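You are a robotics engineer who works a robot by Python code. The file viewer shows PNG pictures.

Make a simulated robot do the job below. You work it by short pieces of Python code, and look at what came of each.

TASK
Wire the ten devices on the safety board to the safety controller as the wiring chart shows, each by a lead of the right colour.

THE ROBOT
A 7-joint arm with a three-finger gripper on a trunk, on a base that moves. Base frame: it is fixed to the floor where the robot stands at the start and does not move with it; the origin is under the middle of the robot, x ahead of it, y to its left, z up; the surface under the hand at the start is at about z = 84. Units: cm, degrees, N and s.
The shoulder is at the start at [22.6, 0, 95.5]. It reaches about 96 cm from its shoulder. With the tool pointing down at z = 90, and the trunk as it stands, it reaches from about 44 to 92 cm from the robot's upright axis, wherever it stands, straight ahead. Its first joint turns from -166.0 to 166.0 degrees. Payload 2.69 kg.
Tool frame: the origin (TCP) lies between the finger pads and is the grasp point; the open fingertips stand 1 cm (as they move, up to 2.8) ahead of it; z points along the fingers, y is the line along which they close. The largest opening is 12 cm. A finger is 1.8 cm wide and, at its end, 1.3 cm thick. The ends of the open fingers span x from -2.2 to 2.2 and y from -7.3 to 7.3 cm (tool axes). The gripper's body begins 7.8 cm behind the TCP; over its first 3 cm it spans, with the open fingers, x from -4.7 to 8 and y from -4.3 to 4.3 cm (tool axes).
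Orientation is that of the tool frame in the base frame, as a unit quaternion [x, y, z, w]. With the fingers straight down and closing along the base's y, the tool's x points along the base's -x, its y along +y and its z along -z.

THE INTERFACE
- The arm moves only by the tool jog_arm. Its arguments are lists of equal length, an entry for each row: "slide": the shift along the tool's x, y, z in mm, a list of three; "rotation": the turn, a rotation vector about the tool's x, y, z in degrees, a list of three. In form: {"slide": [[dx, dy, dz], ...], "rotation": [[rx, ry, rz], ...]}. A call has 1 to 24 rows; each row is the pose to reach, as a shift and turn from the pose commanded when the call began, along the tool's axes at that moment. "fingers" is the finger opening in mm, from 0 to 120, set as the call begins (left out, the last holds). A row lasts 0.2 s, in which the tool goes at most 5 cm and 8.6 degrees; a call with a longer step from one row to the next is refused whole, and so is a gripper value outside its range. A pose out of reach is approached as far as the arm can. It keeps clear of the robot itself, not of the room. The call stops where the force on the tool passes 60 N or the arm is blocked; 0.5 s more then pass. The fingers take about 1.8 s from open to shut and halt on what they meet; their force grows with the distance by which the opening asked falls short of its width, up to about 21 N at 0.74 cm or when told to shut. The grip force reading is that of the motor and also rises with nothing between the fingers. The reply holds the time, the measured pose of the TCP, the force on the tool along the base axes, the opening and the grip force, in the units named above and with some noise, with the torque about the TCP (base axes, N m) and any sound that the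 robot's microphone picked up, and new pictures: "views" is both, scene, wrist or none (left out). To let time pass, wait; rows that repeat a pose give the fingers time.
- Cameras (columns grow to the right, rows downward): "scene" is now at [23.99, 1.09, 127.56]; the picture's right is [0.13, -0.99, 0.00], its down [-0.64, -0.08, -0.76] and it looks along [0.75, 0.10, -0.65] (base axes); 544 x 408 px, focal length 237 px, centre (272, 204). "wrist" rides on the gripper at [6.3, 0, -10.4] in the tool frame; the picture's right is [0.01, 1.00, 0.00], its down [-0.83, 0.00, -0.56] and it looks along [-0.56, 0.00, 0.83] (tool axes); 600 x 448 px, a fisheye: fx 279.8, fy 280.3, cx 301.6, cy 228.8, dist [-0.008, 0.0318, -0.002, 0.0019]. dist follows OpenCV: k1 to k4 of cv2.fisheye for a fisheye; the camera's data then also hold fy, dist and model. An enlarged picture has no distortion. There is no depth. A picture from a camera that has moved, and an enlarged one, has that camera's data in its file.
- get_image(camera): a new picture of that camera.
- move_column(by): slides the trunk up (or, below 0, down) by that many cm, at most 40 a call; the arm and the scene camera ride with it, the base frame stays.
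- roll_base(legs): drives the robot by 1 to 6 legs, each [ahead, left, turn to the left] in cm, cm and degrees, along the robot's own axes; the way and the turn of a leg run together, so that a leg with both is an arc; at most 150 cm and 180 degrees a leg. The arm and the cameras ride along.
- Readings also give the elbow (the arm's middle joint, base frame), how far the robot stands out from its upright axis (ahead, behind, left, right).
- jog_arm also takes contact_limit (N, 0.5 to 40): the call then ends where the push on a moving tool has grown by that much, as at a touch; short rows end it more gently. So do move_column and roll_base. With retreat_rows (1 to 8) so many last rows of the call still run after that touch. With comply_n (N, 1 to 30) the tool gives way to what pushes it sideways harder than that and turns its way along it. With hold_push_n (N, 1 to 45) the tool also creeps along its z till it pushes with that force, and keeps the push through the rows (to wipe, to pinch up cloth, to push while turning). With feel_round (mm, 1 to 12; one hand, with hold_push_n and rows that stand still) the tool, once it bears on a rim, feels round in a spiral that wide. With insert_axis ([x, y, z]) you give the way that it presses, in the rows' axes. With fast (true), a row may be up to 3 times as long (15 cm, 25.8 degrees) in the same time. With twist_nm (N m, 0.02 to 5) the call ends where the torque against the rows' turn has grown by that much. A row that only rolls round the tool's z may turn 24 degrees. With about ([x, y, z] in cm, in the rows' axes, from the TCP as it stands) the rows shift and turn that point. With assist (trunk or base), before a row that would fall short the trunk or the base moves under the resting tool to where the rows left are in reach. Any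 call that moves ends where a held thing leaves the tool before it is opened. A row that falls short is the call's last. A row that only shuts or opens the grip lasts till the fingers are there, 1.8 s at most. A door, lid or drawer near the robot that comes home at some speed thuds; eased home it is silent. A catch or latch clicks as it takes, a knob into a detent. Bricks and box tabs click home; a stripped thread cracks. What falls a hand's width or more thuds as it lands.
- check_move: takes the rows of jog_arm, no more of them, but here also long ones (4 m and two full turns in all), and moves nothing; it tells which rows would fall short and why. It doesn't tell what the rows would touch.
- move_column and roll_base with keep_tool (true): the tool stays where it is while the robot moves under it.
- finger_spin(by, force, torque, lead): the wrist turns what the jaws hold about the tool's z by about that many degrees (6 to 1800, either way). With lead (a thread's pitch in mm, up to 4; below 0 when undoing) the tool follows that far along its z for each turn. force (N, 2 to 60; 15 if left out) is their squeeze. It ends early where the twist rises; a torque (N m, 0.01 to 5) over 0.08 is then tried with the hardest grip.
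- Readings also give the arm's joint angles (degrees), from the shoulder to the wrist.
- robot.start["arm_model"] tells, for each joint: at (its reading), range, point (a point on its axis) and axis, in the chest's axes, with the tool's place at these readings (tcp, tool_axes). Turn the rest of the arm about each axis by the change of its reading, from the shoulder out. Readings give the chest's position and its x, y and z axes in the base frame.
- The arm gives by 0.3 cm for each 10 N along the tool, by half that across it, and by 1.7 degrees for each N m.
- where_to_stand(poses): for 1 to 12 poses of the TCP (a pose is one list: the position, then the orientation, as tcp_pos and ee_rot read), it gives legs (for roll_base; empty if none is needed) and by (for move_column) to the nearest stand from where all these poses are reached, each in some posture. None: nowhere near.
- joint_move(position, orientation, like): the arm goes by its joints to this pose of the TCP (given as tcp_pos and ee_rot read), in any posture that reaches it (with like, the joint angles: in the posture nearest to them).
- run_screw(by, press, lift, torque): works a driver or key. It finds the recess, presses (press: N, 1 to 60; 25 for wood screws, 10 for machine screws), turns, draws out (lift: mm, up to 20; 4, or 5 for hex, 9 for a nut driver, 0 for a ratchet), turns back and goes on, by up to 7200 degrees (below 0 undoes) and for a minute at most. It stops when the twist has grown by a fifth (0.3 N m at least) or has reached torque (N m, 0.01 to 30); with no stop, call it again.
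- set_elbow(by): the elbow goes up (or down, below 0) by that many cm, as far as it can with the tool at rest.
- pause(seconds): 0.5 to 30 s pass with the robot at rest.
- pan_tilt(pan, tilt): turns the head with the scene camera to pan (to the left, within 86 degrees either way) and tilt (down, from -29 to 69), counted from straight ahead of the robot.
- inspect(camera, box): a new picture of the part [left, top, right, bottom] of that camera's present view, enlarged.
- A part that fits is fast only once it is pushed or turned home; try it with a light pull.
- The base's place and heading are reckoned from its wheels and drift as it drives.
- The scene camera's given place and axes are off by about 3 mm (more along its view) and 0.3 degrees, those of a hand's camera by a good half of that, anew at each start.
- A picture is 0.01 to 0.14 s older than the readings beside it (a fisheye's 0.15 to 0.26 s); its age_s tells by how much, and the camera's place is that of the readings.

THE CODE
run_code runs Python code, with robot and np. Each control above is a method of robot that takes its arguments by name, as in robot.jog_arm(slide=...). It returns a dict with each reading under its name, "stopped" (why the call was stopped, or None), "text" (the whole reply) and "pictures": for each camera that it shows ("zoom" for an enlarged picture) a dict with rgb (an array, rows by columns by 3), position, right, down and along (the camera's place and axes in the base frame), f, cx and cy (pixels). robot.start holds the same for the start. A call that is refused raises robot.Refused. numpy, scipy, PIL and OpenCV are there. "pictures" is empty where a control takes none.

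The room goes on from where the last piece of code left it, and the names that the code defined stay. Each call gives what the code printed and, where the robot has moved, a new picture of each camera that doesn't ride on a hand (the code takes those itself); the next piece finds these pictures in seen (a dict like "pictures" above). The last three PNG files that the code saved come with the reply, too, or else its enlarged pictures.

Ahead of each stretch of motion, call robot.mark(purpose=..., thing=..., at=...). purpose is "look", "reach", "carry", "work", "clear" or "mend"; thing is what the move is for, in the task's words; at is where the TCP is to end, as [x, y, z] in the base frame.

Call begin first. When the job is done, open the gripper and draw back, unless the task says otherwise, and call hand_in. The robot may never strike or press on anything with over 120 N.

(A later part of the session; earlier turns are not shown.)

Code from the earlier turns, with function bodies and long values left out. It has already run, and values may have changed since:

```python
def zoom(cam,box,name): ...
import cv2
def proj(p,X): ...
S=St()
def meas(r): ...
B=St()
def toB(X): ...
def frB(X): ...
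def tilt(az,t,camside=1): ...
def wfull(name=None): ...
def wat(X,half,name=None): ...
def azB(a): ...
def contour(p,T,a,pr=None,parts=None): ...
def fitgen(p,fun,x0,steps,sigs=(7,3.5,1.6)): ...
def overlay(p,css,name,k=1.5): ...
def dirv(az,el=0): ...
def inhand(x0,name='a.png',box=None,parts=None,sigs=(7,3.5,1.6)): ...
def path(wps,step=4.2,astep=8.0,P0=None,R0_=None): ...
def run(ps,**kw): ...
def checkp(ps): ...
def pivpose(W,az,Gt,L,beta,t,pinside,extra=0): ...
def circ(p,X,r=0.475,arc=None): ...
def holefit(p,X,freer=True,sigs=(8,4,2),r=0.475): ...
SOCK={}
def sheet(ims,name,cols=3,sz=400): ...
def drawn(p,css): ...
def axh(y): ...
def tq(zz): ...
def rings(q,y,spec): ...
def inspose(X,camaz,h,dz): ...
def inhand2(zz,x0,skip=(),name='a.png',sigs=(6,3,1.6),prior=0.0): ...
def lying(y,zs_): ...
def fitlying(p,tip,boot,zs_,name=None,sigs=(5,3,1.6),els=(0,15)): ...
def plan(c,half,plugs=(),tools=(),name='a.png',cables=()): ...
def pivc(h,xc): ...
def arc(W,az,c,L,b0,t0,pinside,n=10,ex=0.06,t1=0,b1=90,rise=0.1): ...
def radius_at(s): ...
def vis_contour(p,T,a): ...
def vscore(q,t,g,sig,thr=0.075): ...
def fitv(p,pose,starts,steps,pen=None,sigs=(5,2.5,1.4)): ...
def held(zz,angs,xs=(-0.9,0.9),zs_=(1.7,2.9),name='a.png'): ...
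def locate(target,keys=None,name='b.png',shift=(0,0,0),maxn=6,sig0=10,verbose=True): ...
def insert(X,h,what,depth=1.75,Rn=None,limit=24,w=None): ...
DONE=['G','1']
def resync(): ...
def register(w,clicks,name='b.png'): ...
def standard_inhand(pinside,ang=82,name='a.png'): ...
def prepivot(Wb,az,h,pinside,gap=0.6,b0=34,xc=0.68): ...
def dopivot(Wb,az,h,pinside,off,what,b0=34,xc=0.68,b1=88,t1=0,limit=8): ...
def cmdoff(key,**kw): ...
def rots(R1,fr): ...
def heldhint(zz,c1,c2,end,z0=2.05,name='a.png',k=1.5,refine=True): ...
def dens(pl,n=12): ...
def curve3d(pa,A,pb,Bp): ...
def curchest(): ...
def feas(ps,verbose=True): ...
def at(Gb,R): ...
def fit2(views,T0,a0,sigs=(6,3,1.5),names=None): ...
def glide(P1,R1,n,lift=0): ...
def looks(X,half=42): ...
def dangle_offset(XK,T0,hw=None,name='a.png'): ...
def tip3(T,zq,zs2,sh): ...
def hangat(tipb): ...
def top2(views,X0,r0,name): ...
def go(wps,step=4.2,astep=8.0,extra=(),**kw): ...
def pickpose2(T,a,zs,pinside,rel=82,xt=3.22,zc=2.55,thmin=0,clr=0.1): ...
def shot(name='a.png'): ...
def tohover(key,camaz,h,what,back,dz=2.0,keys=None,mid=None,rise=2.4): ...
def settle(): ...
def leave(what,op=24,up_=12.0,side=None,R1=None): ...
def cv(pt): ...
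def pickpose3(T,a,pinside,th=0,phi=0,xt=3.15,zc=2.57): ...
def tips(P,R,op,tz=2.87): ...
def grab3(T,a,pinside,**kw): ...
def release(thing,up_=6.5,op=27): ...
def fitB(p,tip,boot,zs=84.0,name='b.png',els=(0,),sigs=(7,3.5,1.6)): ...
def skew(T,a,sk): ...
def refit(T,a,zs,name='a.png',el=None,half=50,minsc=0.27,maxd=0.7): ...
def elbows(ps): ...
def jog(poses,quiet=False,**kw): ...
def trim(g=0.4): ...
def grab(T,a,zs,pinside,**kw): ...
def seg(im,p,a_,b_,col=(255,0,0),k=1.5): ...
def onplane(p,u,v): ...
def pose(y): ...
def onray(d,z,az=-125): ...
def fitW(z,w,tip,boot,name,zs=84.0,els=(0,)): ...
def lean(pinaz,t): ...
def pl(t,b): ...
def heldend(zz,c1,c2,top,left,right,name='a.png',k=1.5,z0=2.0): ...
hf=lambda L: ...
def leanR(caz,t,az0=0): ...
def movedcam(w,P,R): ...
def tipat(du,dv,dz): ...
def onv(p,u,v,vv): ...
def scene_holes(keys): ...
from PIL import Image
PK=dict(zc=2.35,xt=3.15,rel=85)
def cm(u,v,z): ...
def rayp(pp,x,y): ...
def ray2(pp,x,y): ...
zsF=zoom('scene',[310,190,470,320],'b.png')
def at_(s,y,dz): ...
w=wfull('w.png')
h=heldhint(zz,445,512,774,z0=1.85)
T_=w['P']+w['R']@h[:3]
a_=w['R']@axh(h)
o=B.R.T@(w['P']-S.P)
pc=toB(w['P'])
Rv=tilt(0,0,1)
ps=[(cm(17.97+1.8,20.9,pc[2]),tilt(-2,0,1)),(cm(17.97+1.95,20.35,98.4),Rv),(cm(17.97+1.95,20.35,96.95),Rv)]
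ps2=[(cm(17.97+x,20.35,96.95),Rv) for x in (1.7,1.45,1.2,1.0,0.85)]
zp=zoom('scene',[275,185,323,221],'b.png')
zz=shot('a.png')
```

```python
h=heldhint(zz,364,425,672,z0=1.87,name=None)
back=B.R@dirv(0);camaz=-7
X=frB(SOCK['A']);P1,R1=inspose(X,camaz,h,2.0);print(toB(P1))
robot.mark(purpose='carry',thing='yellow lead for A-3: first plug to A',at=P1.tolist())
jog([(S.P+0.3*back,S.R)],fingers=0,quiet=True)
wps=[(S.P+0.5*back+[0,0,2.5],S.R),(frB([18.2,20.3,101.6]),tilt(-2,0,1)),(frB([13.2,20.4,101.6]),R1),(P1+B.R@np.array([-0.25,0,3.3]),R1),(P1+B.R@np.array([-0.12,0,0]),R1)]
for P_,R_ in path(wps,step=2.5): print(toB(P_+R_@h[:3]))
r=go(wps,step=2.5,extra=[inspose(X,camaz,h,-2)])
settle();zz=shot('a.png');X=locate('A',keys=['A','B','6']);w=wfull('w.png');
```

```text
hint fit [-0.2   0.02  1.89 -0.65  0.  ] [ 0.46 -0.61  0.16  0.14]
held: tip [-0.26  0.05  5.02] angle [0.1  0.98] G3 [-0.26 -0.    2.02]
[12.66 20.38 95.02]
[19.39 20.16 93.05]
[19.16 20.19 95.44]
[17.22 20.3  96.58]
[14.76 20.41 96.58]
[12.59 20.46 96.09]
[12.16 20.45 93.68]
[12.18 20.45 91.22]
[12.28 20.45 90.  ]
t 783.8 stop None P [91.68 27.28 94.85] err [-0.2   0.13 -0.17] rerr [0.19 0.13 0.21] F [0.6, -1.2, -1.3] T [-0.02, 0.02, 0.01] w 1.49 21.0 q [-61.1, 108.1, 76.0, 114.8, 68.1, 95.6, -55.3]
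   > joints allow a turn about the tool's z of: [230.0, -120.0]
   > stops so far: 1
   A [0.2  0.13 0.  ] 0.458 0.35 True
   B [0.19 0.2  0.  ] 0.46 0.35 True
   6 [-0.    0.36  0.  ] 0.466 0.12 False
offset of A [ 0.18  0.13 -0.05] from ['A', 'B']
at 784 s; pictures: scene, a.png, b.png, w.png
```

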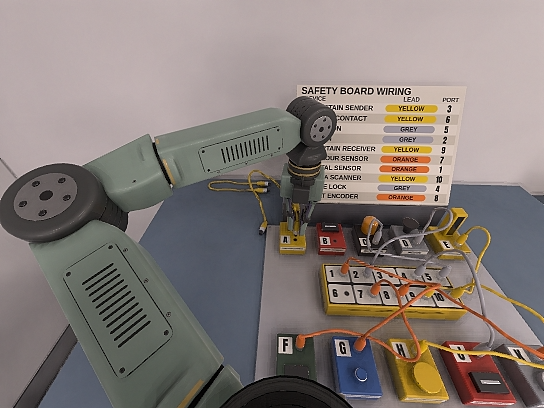

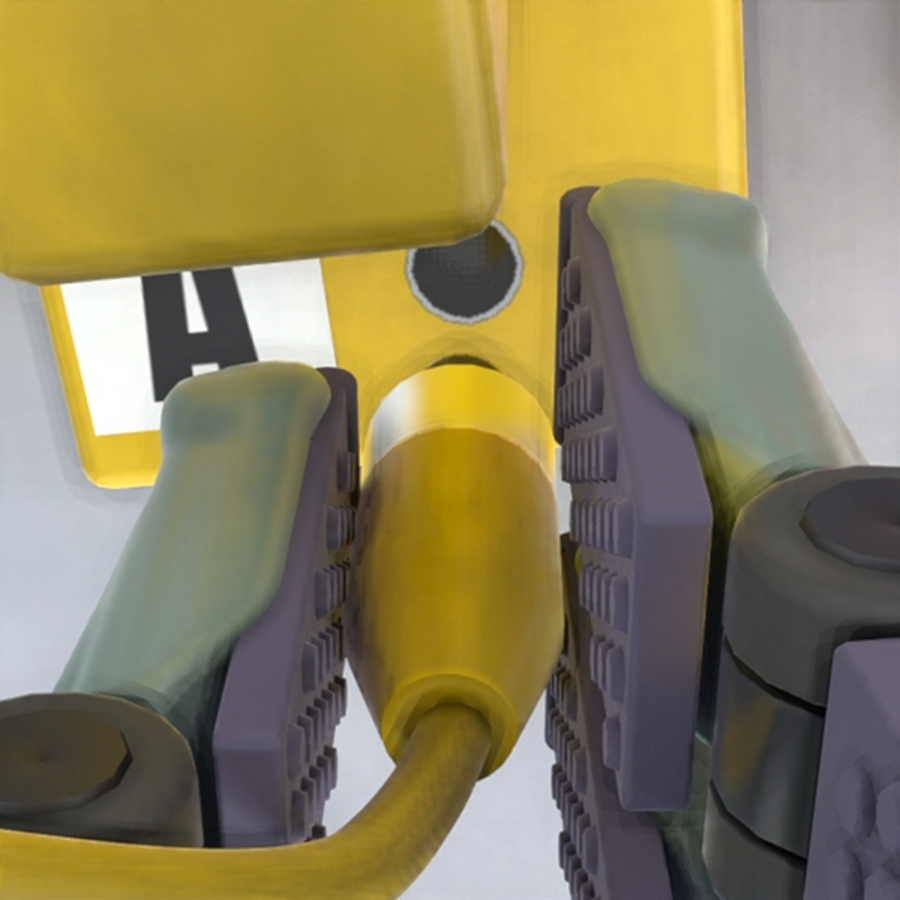

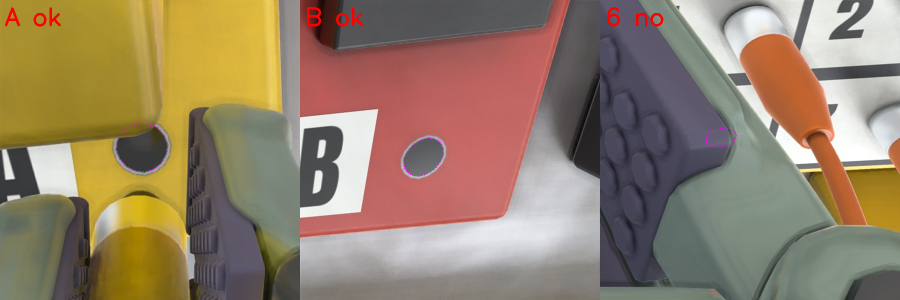

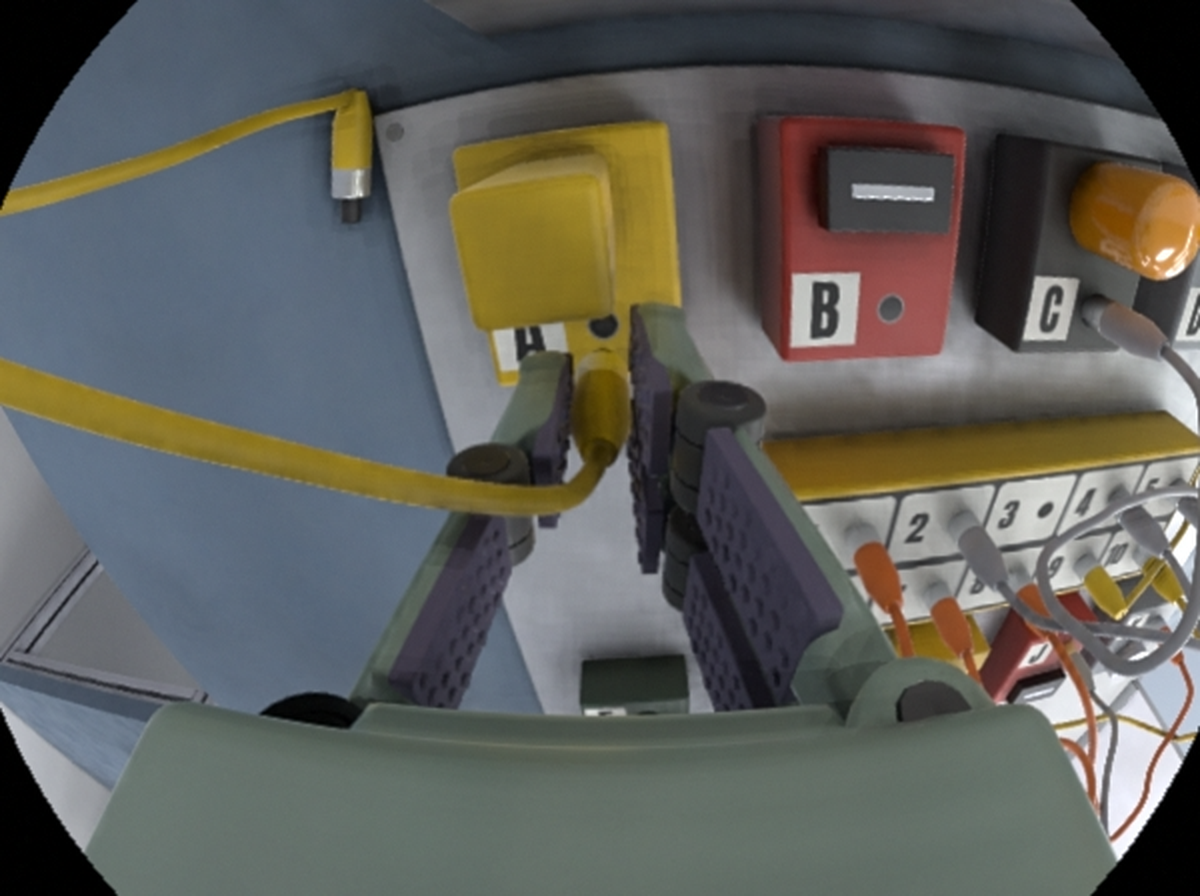

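```python
wH=w
h=np.array([-0.24,0.05,4.94,-0.3,0.9])
r,snap=insert(X,h,'yellow lead: first plug into A',Rn=inspose(X,camaz,h,0)[1],depth=2.0,limit=27)
settle();zz=shot('a.png');w=wfull('w.png');zs=zoom('scene',[225,160,345,250],'b.png')
```

```text
hole minus tip [ 0.35 -0.02 -2.01]
t 786.8 stop None P [92.03 27.24 91.74] err [-0.16  0.15  0.73] rerr [-0.29 -0.1   0.44] F [0.5, 1.9, 21.5] T [0.06, 0.04, 0.04] w 1.49 20.9 q [-61.1, 105.3, 78.9, 116.7, 72.2, 93.0, -56.0]
   > joints allow a turn about the tool's z of: [230.0, -120.0]
   > heard: snap
   > stops so far: 1
depth 1.27 SNAP
at 787 s; pictures: scene, a.png, w.png, b.png
```

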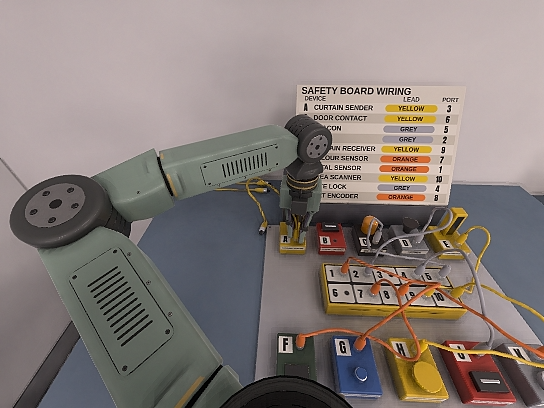

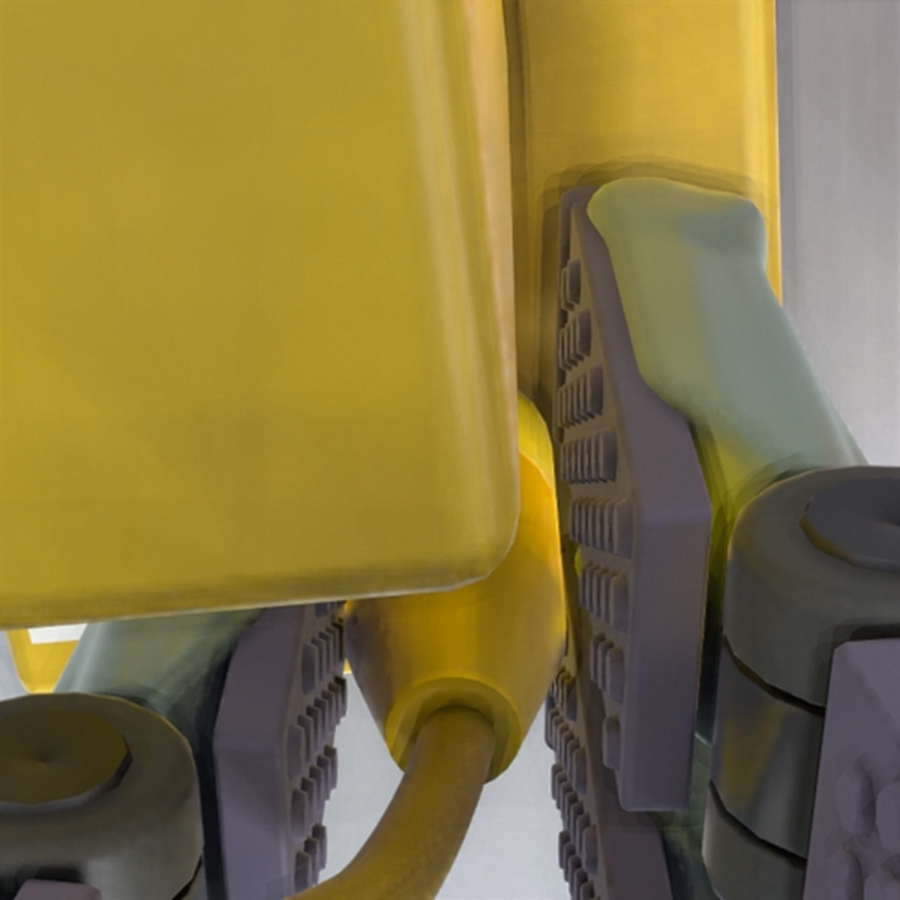

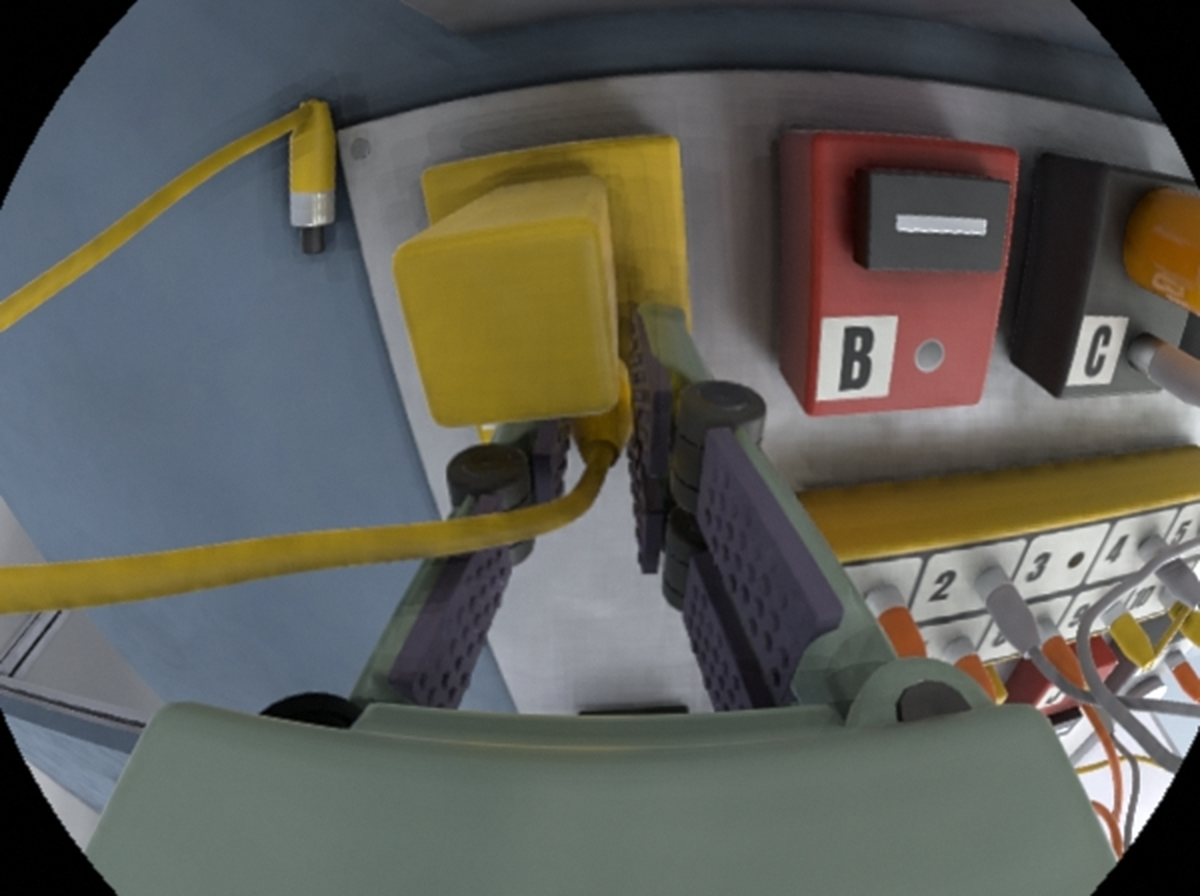

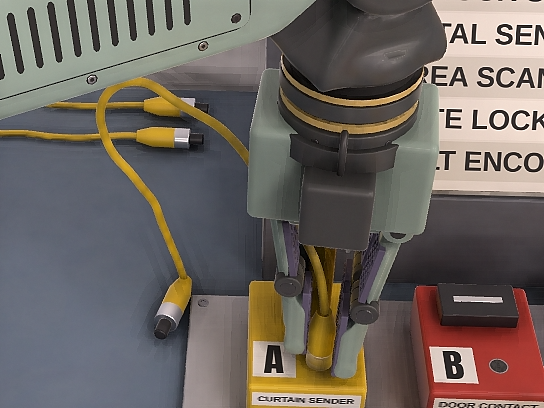

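```python
DONE.append('A');wI=w
release('yellow plug in A',10,21)
r=jog([(S.P+B.R@np.array(d),S.R) for d in ([-0.1,0,1.5],[-0.4,0,3.8],[-0.9,0,6.5],[-1.2,0,9.3])],contact_limit=5)
settle();wJ=wfull('w.png');zsJ=zoom('scene',[225,160,345,250],'b.png');zy=zoom('scene',[243,209,287,242],'a.png')
```

```text
t 792.5 stop None P [ 90.73  27.38 101.16] err [-0.28  0.08  0.07] rerr [ 0.03 -0.27  0.33] F [-0.3, -0.2, 0.6] T [-0.01, -0.03, 0.0] w 2.06 0.0 q [-61.7, 112.1, 69.2, 111.6, 62.5, 100.3, -54.8]
   > joints allow a turn about the tool's z of: [230.0, -120.0]
   > stops so far: 1
at 793 s; pictures: scene, w.png, b.png, a.png
```

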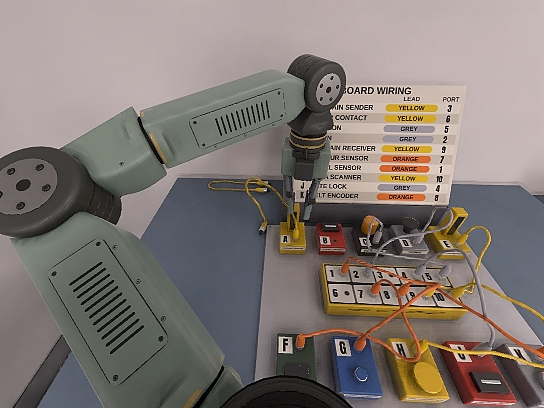

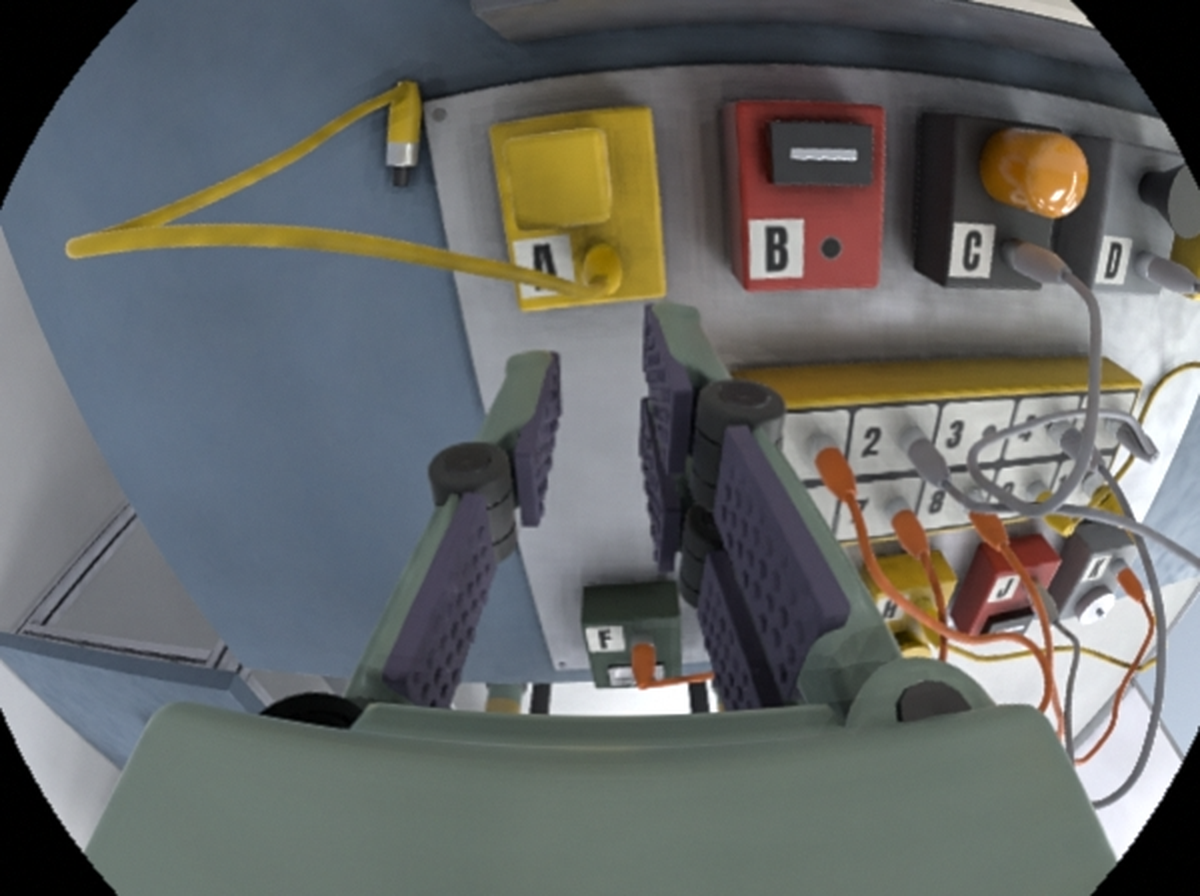

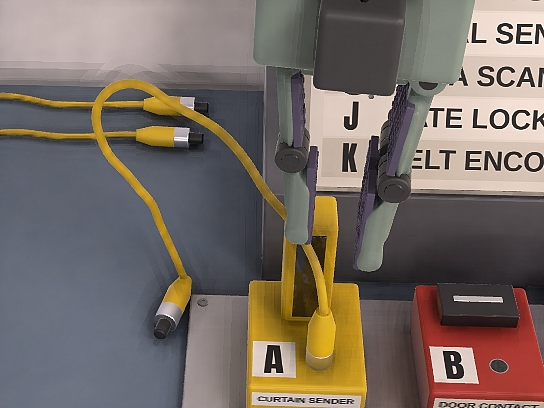

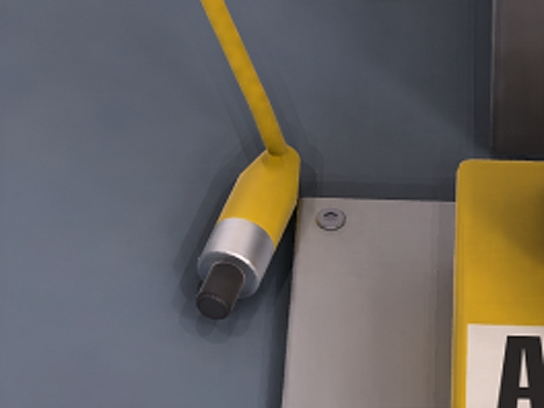

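```python
T,a=fitlying(zy,(214,304),(284,160),84.0,'a.png',sigs=(5,3,2,1.6),els=(0,))[:2]
A_=[(183,275),(165,235),(152,205),(130,178),(108,152),(97,122),(103,97),(130,84),(160,91),(200,120),(240,155),(270,198),(305,245),(320,285)]
Bp=np.array([(400,92),(350,118),(300,152),(240,183),(180,212),(130,230),(75,246),(72,246),(130,238),(200,235),(300,236),(400,250),(480,267),(560,286),(598,290)])/2
print('low strand');c1_=curve3d(zsJ,A_[:7],wJ,Bp[:7])
print('high strand');c2_=curve3d(zsJ,A_[7:],wJ,Bp[7:])
z=wat(T-2.5*a,30);T2,a2=fit2([z,zy],T,a,sigs=(4,2.5,1.5),names='b.png')
```

```text
tip [17.08 29.93 84.74] boot [22.   28.57 84.78] az 164.5 el 0.4 score 0.332
low strand
(183, 275) [200.  46.] [21.37 28.76 85.86] 0.17
(165, 235) [173.  60.] [20.26 29.65 90.26] 0.03
(152, 205) [148.  77.] [19.31 30.25 93.49] 0.07
(130, 178) [118.  93.] [18.84 31.34 95.83] 0.0
(108, 152) [ 86. 108.] [18.6  32.43 97.85] 0.0
(97, 122) [ 56. 118.] [18.63 32.91 99.88] 0.06
(103, 97) [ 40. 122.] [ 18.68  32.46 101.45] 0.03
high strand
(130, 84) [ 43. 122.] [ 18.55  30.97 102.41] 0.02
(160, 91) [ 71. 119.] [ 18.18  29.38 102.25] 0.06
(200, 120) [125. 118.] [ 17.37  27.32 101.1 ] 0.07
(240, 155) [188. 123.] [16.27 25.17 99.69] 0.0
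(270, 198) [237. 133.] [15.04 23.53 97.84] 0.04
(305, 245) [280. 143.] [13.66 21.66 95.86] 0.02
(320, 285) [299. 145.] [12.82 20.75 93.77] 0.04
tip [17.01 30.11 84.82] axis [-0.96  0.27 -0.02] off vertical 88.6 shift [0.16 0.01]
at 793 s; pictures: a.png, b.png
```

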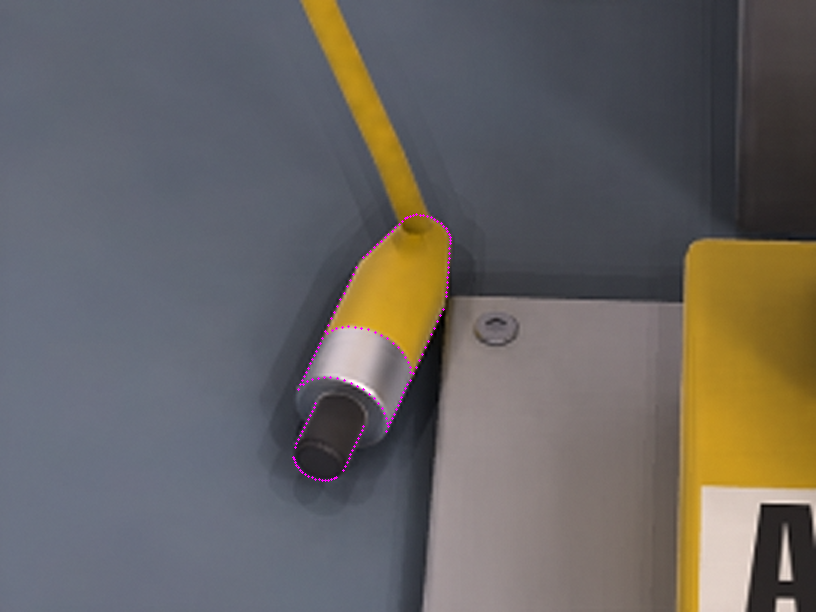

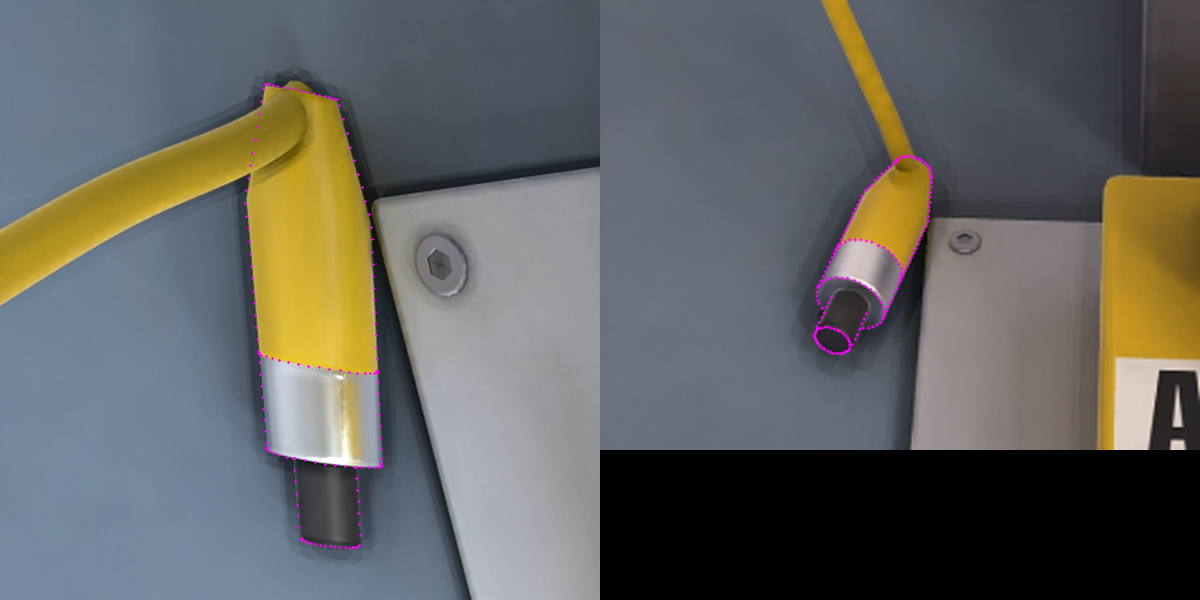

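```python
def c3(nm,A_,Bp,pb=wJ):
    print(nm);return curve3d(zsF,[tuple(np.array(q)/2) for q in A_],pb,np.array(Bp)/2)
cC=c3('C5 a',[(497,220),(470,190),(447,180),(420,215)],[(1062,272),(1088,300),(1096,350),(1093,420),(1083,470),(1060,500)])
cC2=c3('C5 b',[(407,290),(410,350),(440,385)],[(1060,500),(1030,510),(995,497),(975,470),(978,445)])
cC3=c3('C5 c',[(520,398),(600,418),(700,432),(800,450),(880,472)],[(975,470),(978,445),(1010,428),(1060,418),(1110,418),(1140,435)])
cD=c3('D2',[(430,460),(460,400),(500,355),(560,310),(650,285),(760,272)],[(945,480),(975,503),(1030,512),(1090,515),(1140,528),(1199,562)])
cG=c3('G1',[(275,450),(295,425),(400,468),(550,530),(700,578),(830,588)],[(850,500),(865,560),(900,610),(960,638),(1020,640),(1048,680),(1040,720)])
cJ=c3('J4',[(760,470),(830,410),(900,380),(970,378),(1030,430)],[(1095,460),(1130,520),(1155,590),(1160,680),(1140,770),(1095,805)])
```

```text
C5 a
(np.float64(248.5), np.float64(110.0)) [548. 175.] [10.64  1.6  95.83] 0.33
(np.float64(235.0), np.float64(95.0)) [548. 175.] [11.1   2.72 96.83] 0.35
(np.float64(223.5), np.float64(90.0)) [548. 175.] [11.31  3.45 97.25] 0.01
(np.float64(210.0), np.float64(107.5)) [531. 136.] [13.09  2.88 93.82] 0.29
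C5 b
(np.float64(203.5), np.float64(145.0)) [500. 250.] [ 5.59  6.5  97.7 ] 0.0
(np.float64(205.0), np.float64(175.0)) [490. 238.] [ 4.97  5.97 95.46] 0.02
(np.float64(220.0), np.float64(192.5)) [492. 241.] [ 4.11  5.06 94.73] 0.03
C5 c
(np.float64(260.0), np.float64(199.0)) [513. 212.] [ 5.38  1.39 92.56] 0.1
(np.float64(300.0), np.float64(209.0)) [530. 209.] [ 5.15 -1.49 91.87] 0.09
(np.float64(350.0), np.float64(216.0)) [551. 209.] [ 4.84 -4.88 91.72] 0.01
(np.float64(400.0), np.float64(225.0)) [566. 215.] [ 3.99 -7.75 91.98] 0.06
(np.float64(440.0), np.float64(236.0)) [570. 218.] [ 3.22 -9.91 91.52] 0.82
D2
(np.float64(215.0), np.float64(230.0)) [476. 243.] [ 2.52  5.28 92.83] 0.04
(np.float64(230.0), np.float64(200.0)) [494. 253.] [ 3.15  4.78 95.23] 0.06
(np.float64(250.0), np.float64(177.5)) [513. 256.] [ 3.81  3.8  96.68] 0.08
(np.float64(280.0), np.float64(155.0)) [540. 257.] [ 4.53  2.09 98.14] 0.0
(np.float64(325.0), np.float64(142.5)) [568. 263.] [ 4.53 -0.26 99.42] 0.02
(np.float64(380.0), np.float64(136.0)) [592. 277.] [  3.83  -2.7  100.85] 0.04
G1
(np.float64(137.5), np.float64(225.0)) [428. 260.] [ 2.   10.7  93.79] 0.02
(np.float64(147.5), np.float64(212.5)) [435. 284.] [ 1.28 10.66 96.11] 0.05
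(np.float64(200.0), np.float64(234.0)) [458. 308.] [-1.04  8.35 97.27] 0.02
(np.float64(275.0), np.float64(265.0)) [485. 319.] [-3.15  4.78 97.56] 0.09
(np.float64(350.0), np.float64(289.0)) [508. 320.] [-4.48  1.21 97.43] 0.08
(np.float64(415.0), np.float64(294.0)) [521. 353.] [ -6.59   0.05 100.56] 0.0
J4
(np.float64(380.0), np.float64(235.0)) [553. 240.] [ 2.08 -5.   93.48] 0.07
(np.float64(415.0), np.float64(205.0)) [572. 280.] [ 0.75 -4.44 98.31] 0.01
(np.float64(450.0), np.float64(190.0)) [579. 329.] [ -1.4   -3.45 102.39] 0.0
(np.float64(485.0), np.float64(189.0)) [570. 385.] [ -4.45  -1.7  106.15] 0.11
(np.float64(515.0), np.float64(215.0)) [571. 381.] [ -5.4   -2.89 105.57] 0.01
at 793 s; pictures: none, as the robot has not moved
```

```python
T,a=T2.copy(),a2.copy();T[2]=84.75;a[2]=0;a/=np.linalg.norm(a);ah=a.copy()
P,R=pickpose2(T,a,84.0,-1,**PK);print(toB(P),azB(R[:,0]))
R0=tilt(azB(-a),0,1)
Ph=P-4.0*ah+[0,0,3.6]
wps=[(frB([16.5,19.2,102.3]),tilt(-7,0,1)),(frB([22,23.3,102]),tilt(-8,0,1)),(frB([24.6,27.9,98.5]),tilt(-12,0,1)),(Ph+B.R@np.array([0.4,0,2]),R0),(Ph,R0)]
robot.mark(purpose='reach',thing='yellow lead for A-3: second plug',at=P.tolist())
r=go(wps,step=3.5,extra=[(P,R)],fingers=23)
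settle();w=wfull('w.png')
z=wat(T-2.5*a,62);overlay(z,[contour(z,T,a)],'a.png')
zs=zoom('scene',[225,160,345,250],'b.png')
```

```text
pick: tilt 5.0 finger clearance 0.1 tip in tool [-3.15 -0.    2.62]
[20.24 29.18 87.08] -15.900354816516842
t 795.3 stop None P [104.42  32.82  90.56] err [-0.21  0.16 -0.12] rerr [0.25 0.06 0.23] F [1.3, -0.4, -0.2] T [-0.01, 0.05, 0.02] w 2.34 0.0 q [-57.6, 101.7, 83.5, 93.5, 77.9, 95.8, -26.7]
   > joints allow a turn about the tool's z of: [200.0, -150.0]
   > stops so far: 1
at 796 s; pictures: scene, w.png, a.png, b.png
```

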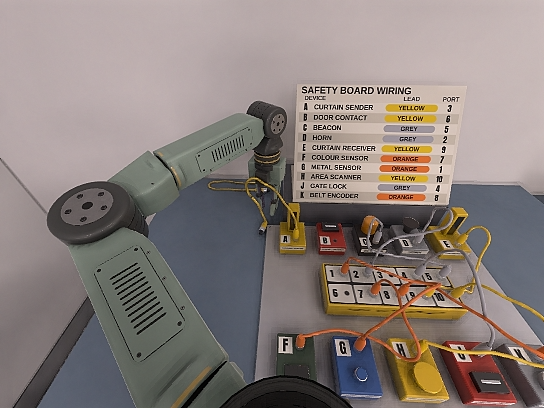

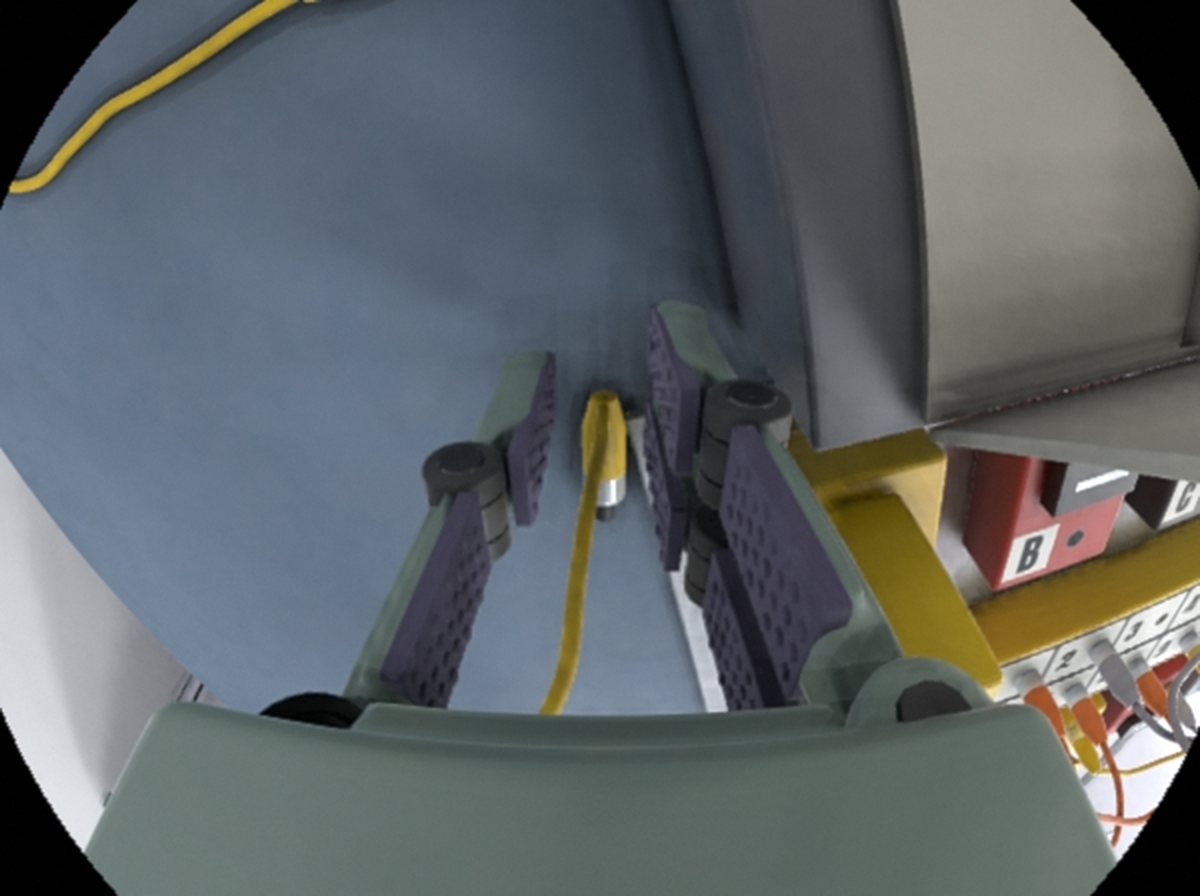

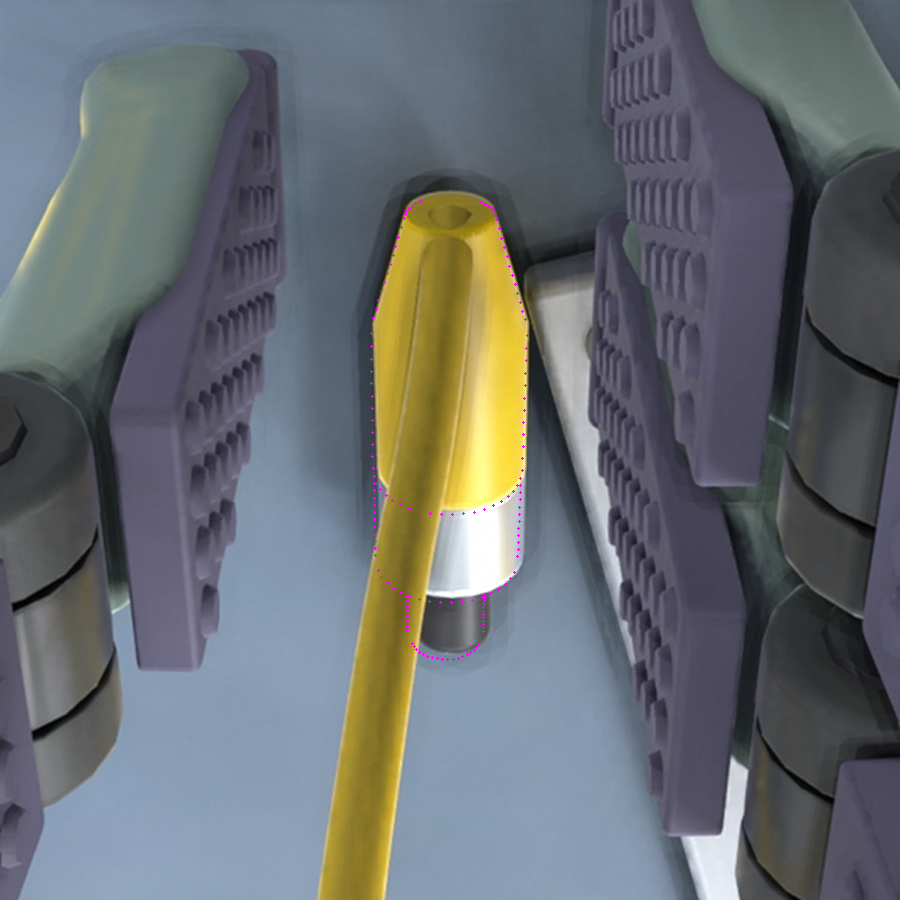

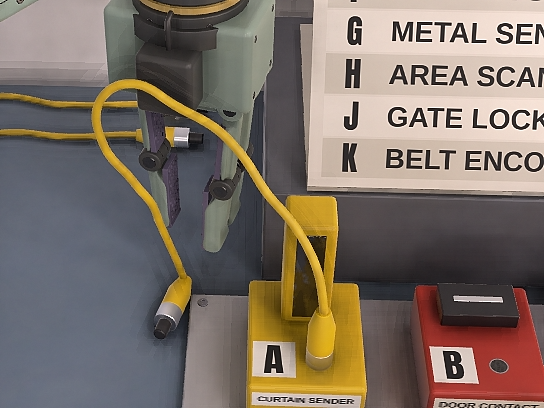

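```python
T,a=refit(T,a,84.0,el=0,name=None,minsc=0.2);ah=a.copy()
o=w['P']-S.P
R0=tilt(azB(-a),0,1)
def at0(s,y,zt): 
    Q=T-s*ah+y*R0[:,1];Q[2]=zt+2.87;return (Q-0.8*o,R0)
ps=[at0(6.6,0,86.2),at0(5.9,0,85.0),at0(5.0,0,84.78),at0(4.1,0,84.75),at0(3.2,0,84.75)]
r=jog(ps,contact_limit=4)
settle();w=wfull('w.png')
z=wat(T-2.5*a,62);overlay(z,[contour(z,T,a)],'a.png')
zs=zoom('scene',[225,160,345,250],'b.png')
```

```text
refit tip [17.06 30.02 84.75] az 165.0 el 0 score 0.342 moved [ 0.05 -0.09  0.  ]
Traceback (most recent call last):
  File "code350", line 1, in <module>
    T,a=refit(T,a,84.0,el=0,name=None,minsc=0.2);ah=a.copy()
        ~~~~~^^^^^^^^^^^^^^^^^^^^^^^^^^^^^^^^^^^
  File "code155", line 9, in refit
    overlay(z,[contour(z,T1,a1)],name)
    ~~~~~~~^^^^^^^^^^^^^^^^^^^^^^^^^^^
  File "code17", line 52, in overlay
    Image.fromarray(im).save(name)
    ~~~~~~~~~~~~~~~~~~~~~~~~^^^^^^
ValueError: unknown file extension:
at 796 s; pictures: 1804_zoom.png
```

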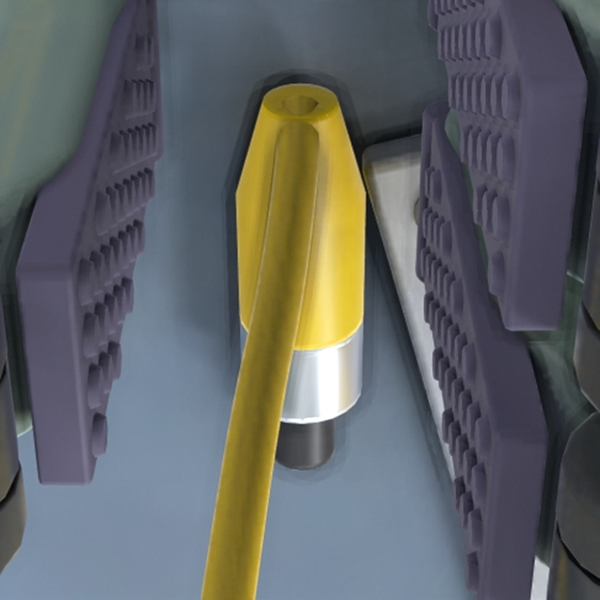

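```python
T,a=refit(T,a,84.0,el=0,name='a.png',minsc=0.2);ah=a.copy()
o=w['P']-S.P
R0=tilt(azB(-a),0,1)
def at0(s,y,zt): 
    Q=T-s*ah+y*R0[:,1];Q[2]=zt+2.87;return (Q-0.8*o,R0)
ps=[at0(6.6,0,86.2),at0(5.9,0,85.0),at0(5.0,0,84.78),at0(4.1,0,84.75),at0(3.2,0,84.75)]
r=jog(ps,contact_limit=4)
settle();w=wfull('w.png')
z=wat(T-2.5*a,62);overlay(z,[contour(z,T,a)],'a.png')
zs=zoom('scene',[225,160,345,250],'b.png')
```

```text
refit tip [17.06 30.02 84.75] az 165.0 el 0 score 0.349 moved [ 0.05 -0.09  0.  ]
t 798.5 stop None P [100.84  34.42  87.54] err [-0.2   0.1  -0.05] rerr [ 0.    0.   -0.19] F [0.9, -0.7, 0.1] T [-0.03, -0.01, -0.03] w 2.34 0.2 q [-63.6, 98.6, 84.1, 103.3, 80.2, 93.8, -30.5]
   > joints allow a turn about the tool's z of: [200.0, -150.0]
   > stops so far: 1
at 799 s; pictures: scene, w.png, a.png, b.png
```

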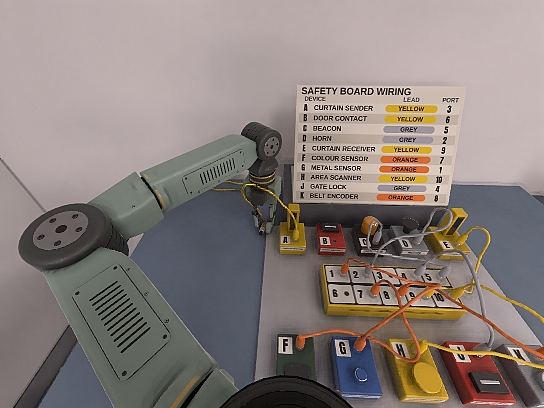

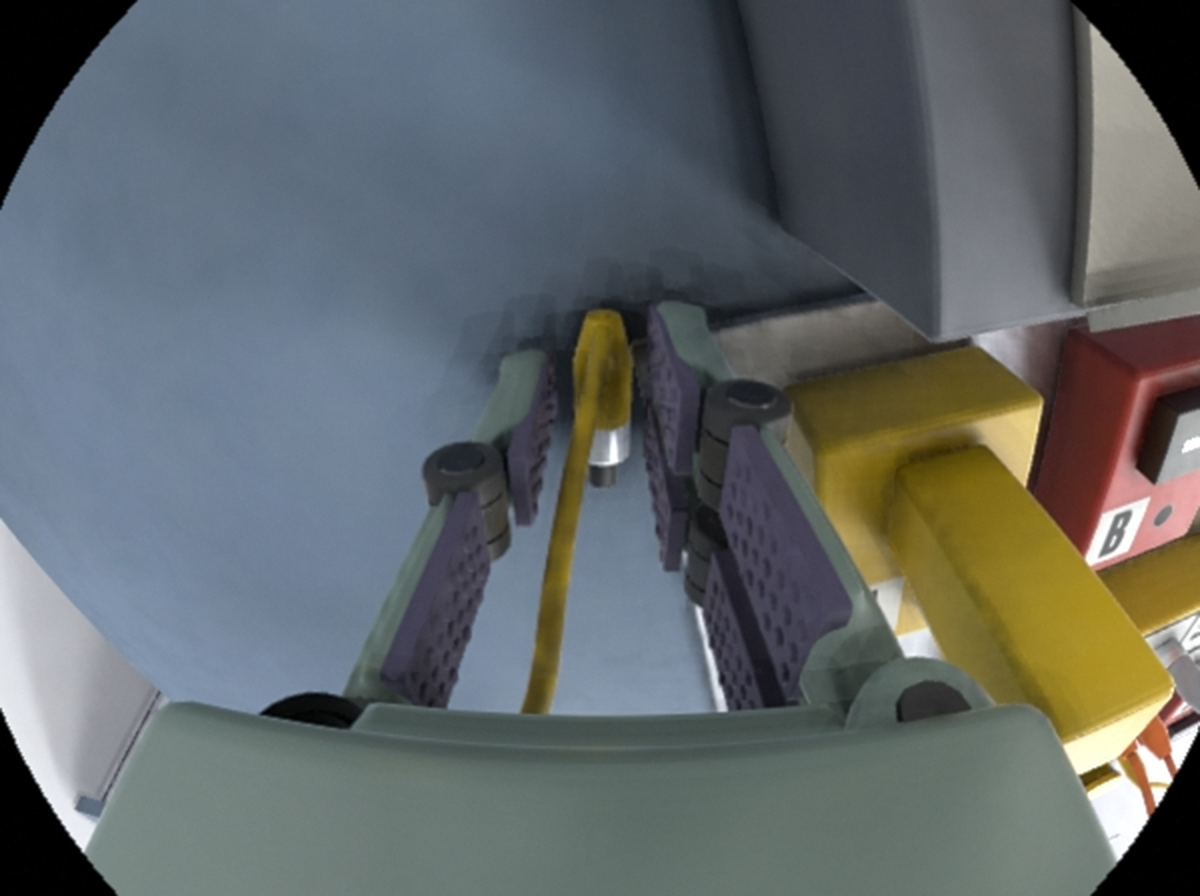

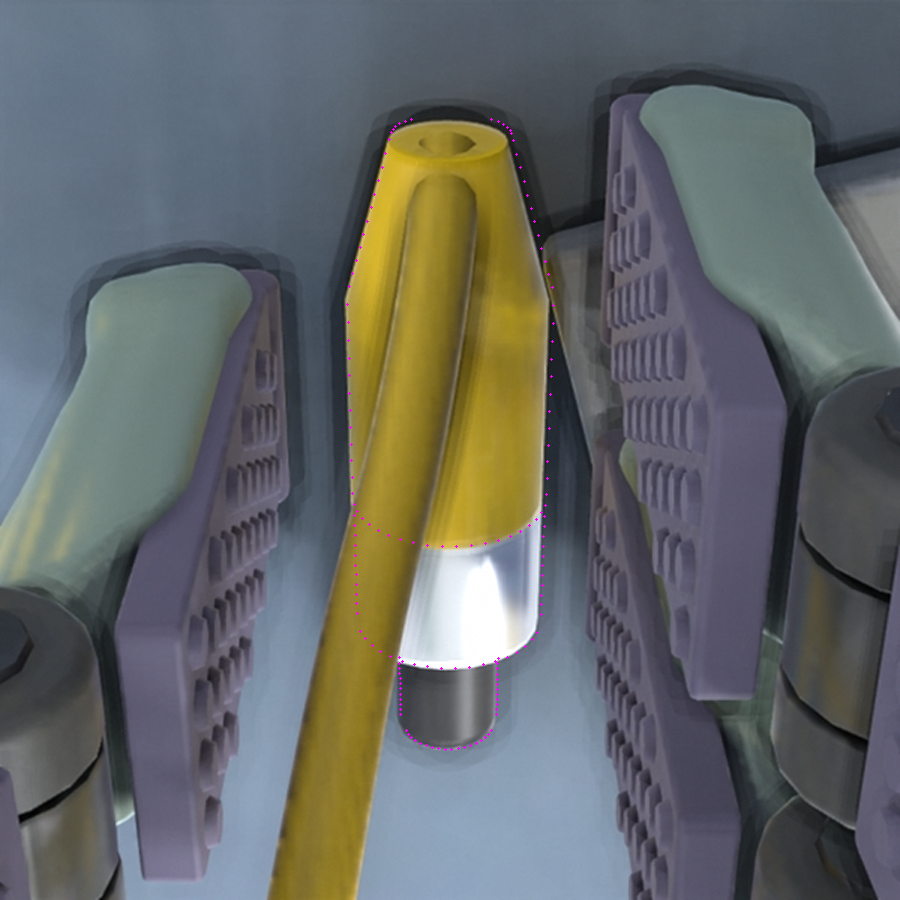

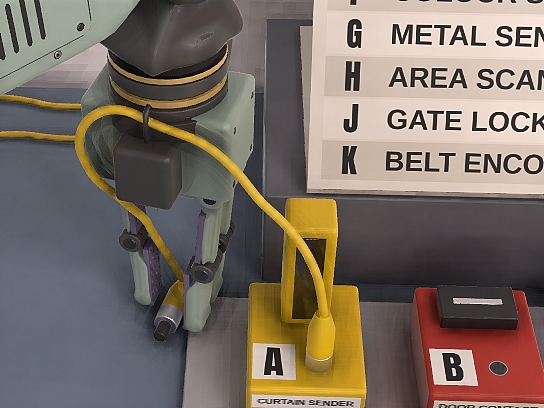

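```python
zs=zoom('scene',[236,172,292,214],'b.png')
im=zs['rgb'].copy()
Pm,Rm=meas(S.last)
for x in (-3.5,-4.7,-6):
    for z_ in (-7.8,-10,-12,-14):
        for y in (-2,0,2):
            q=proj(zs,Pm+Rm@np.array([x,y,z_]));cv2.circle(im,(int(q[0]),int(q[1])),2,{-3.5:(255,0,0),-4.7:(0,255,0),-6:(0,128,255)}[x],-1)
Image.fromarray(im).resize((1088,816),Image.LANCZOS).save('a.png')
Image.fromarray(zs['rgb']).resize((1088,816),Image.LANCZOS).save('b.png')
for q in c1_.tolist()+c2_.tolist(): print(Rm.T@(np.array(q)-Pm))
```

```text
[ 1.34 -0.    1.68]
[ 0.04 -0.56 -2.72]
[-1.05 -0.9  -5.95]
[-1.79 -1.82 -8.29]
[ -2.32  -2.81 -10.31]
[ -2.41  -3.28 -12.34]
[ -2.25  -2.86 -13.9 ]
[ -1.99  -1.39 -14.87]
[ -1.92   0.25 -14.7 ]
[ -2.17   2.45 -13.56]
[ -2.66   4.81 -12.14]
[ -3.41   6.71 -10.29]
[-4.26  8.87 -8.31]
[-4.82  9.97 -6.22]
at 799 s; pictures: a.png, b.png
```

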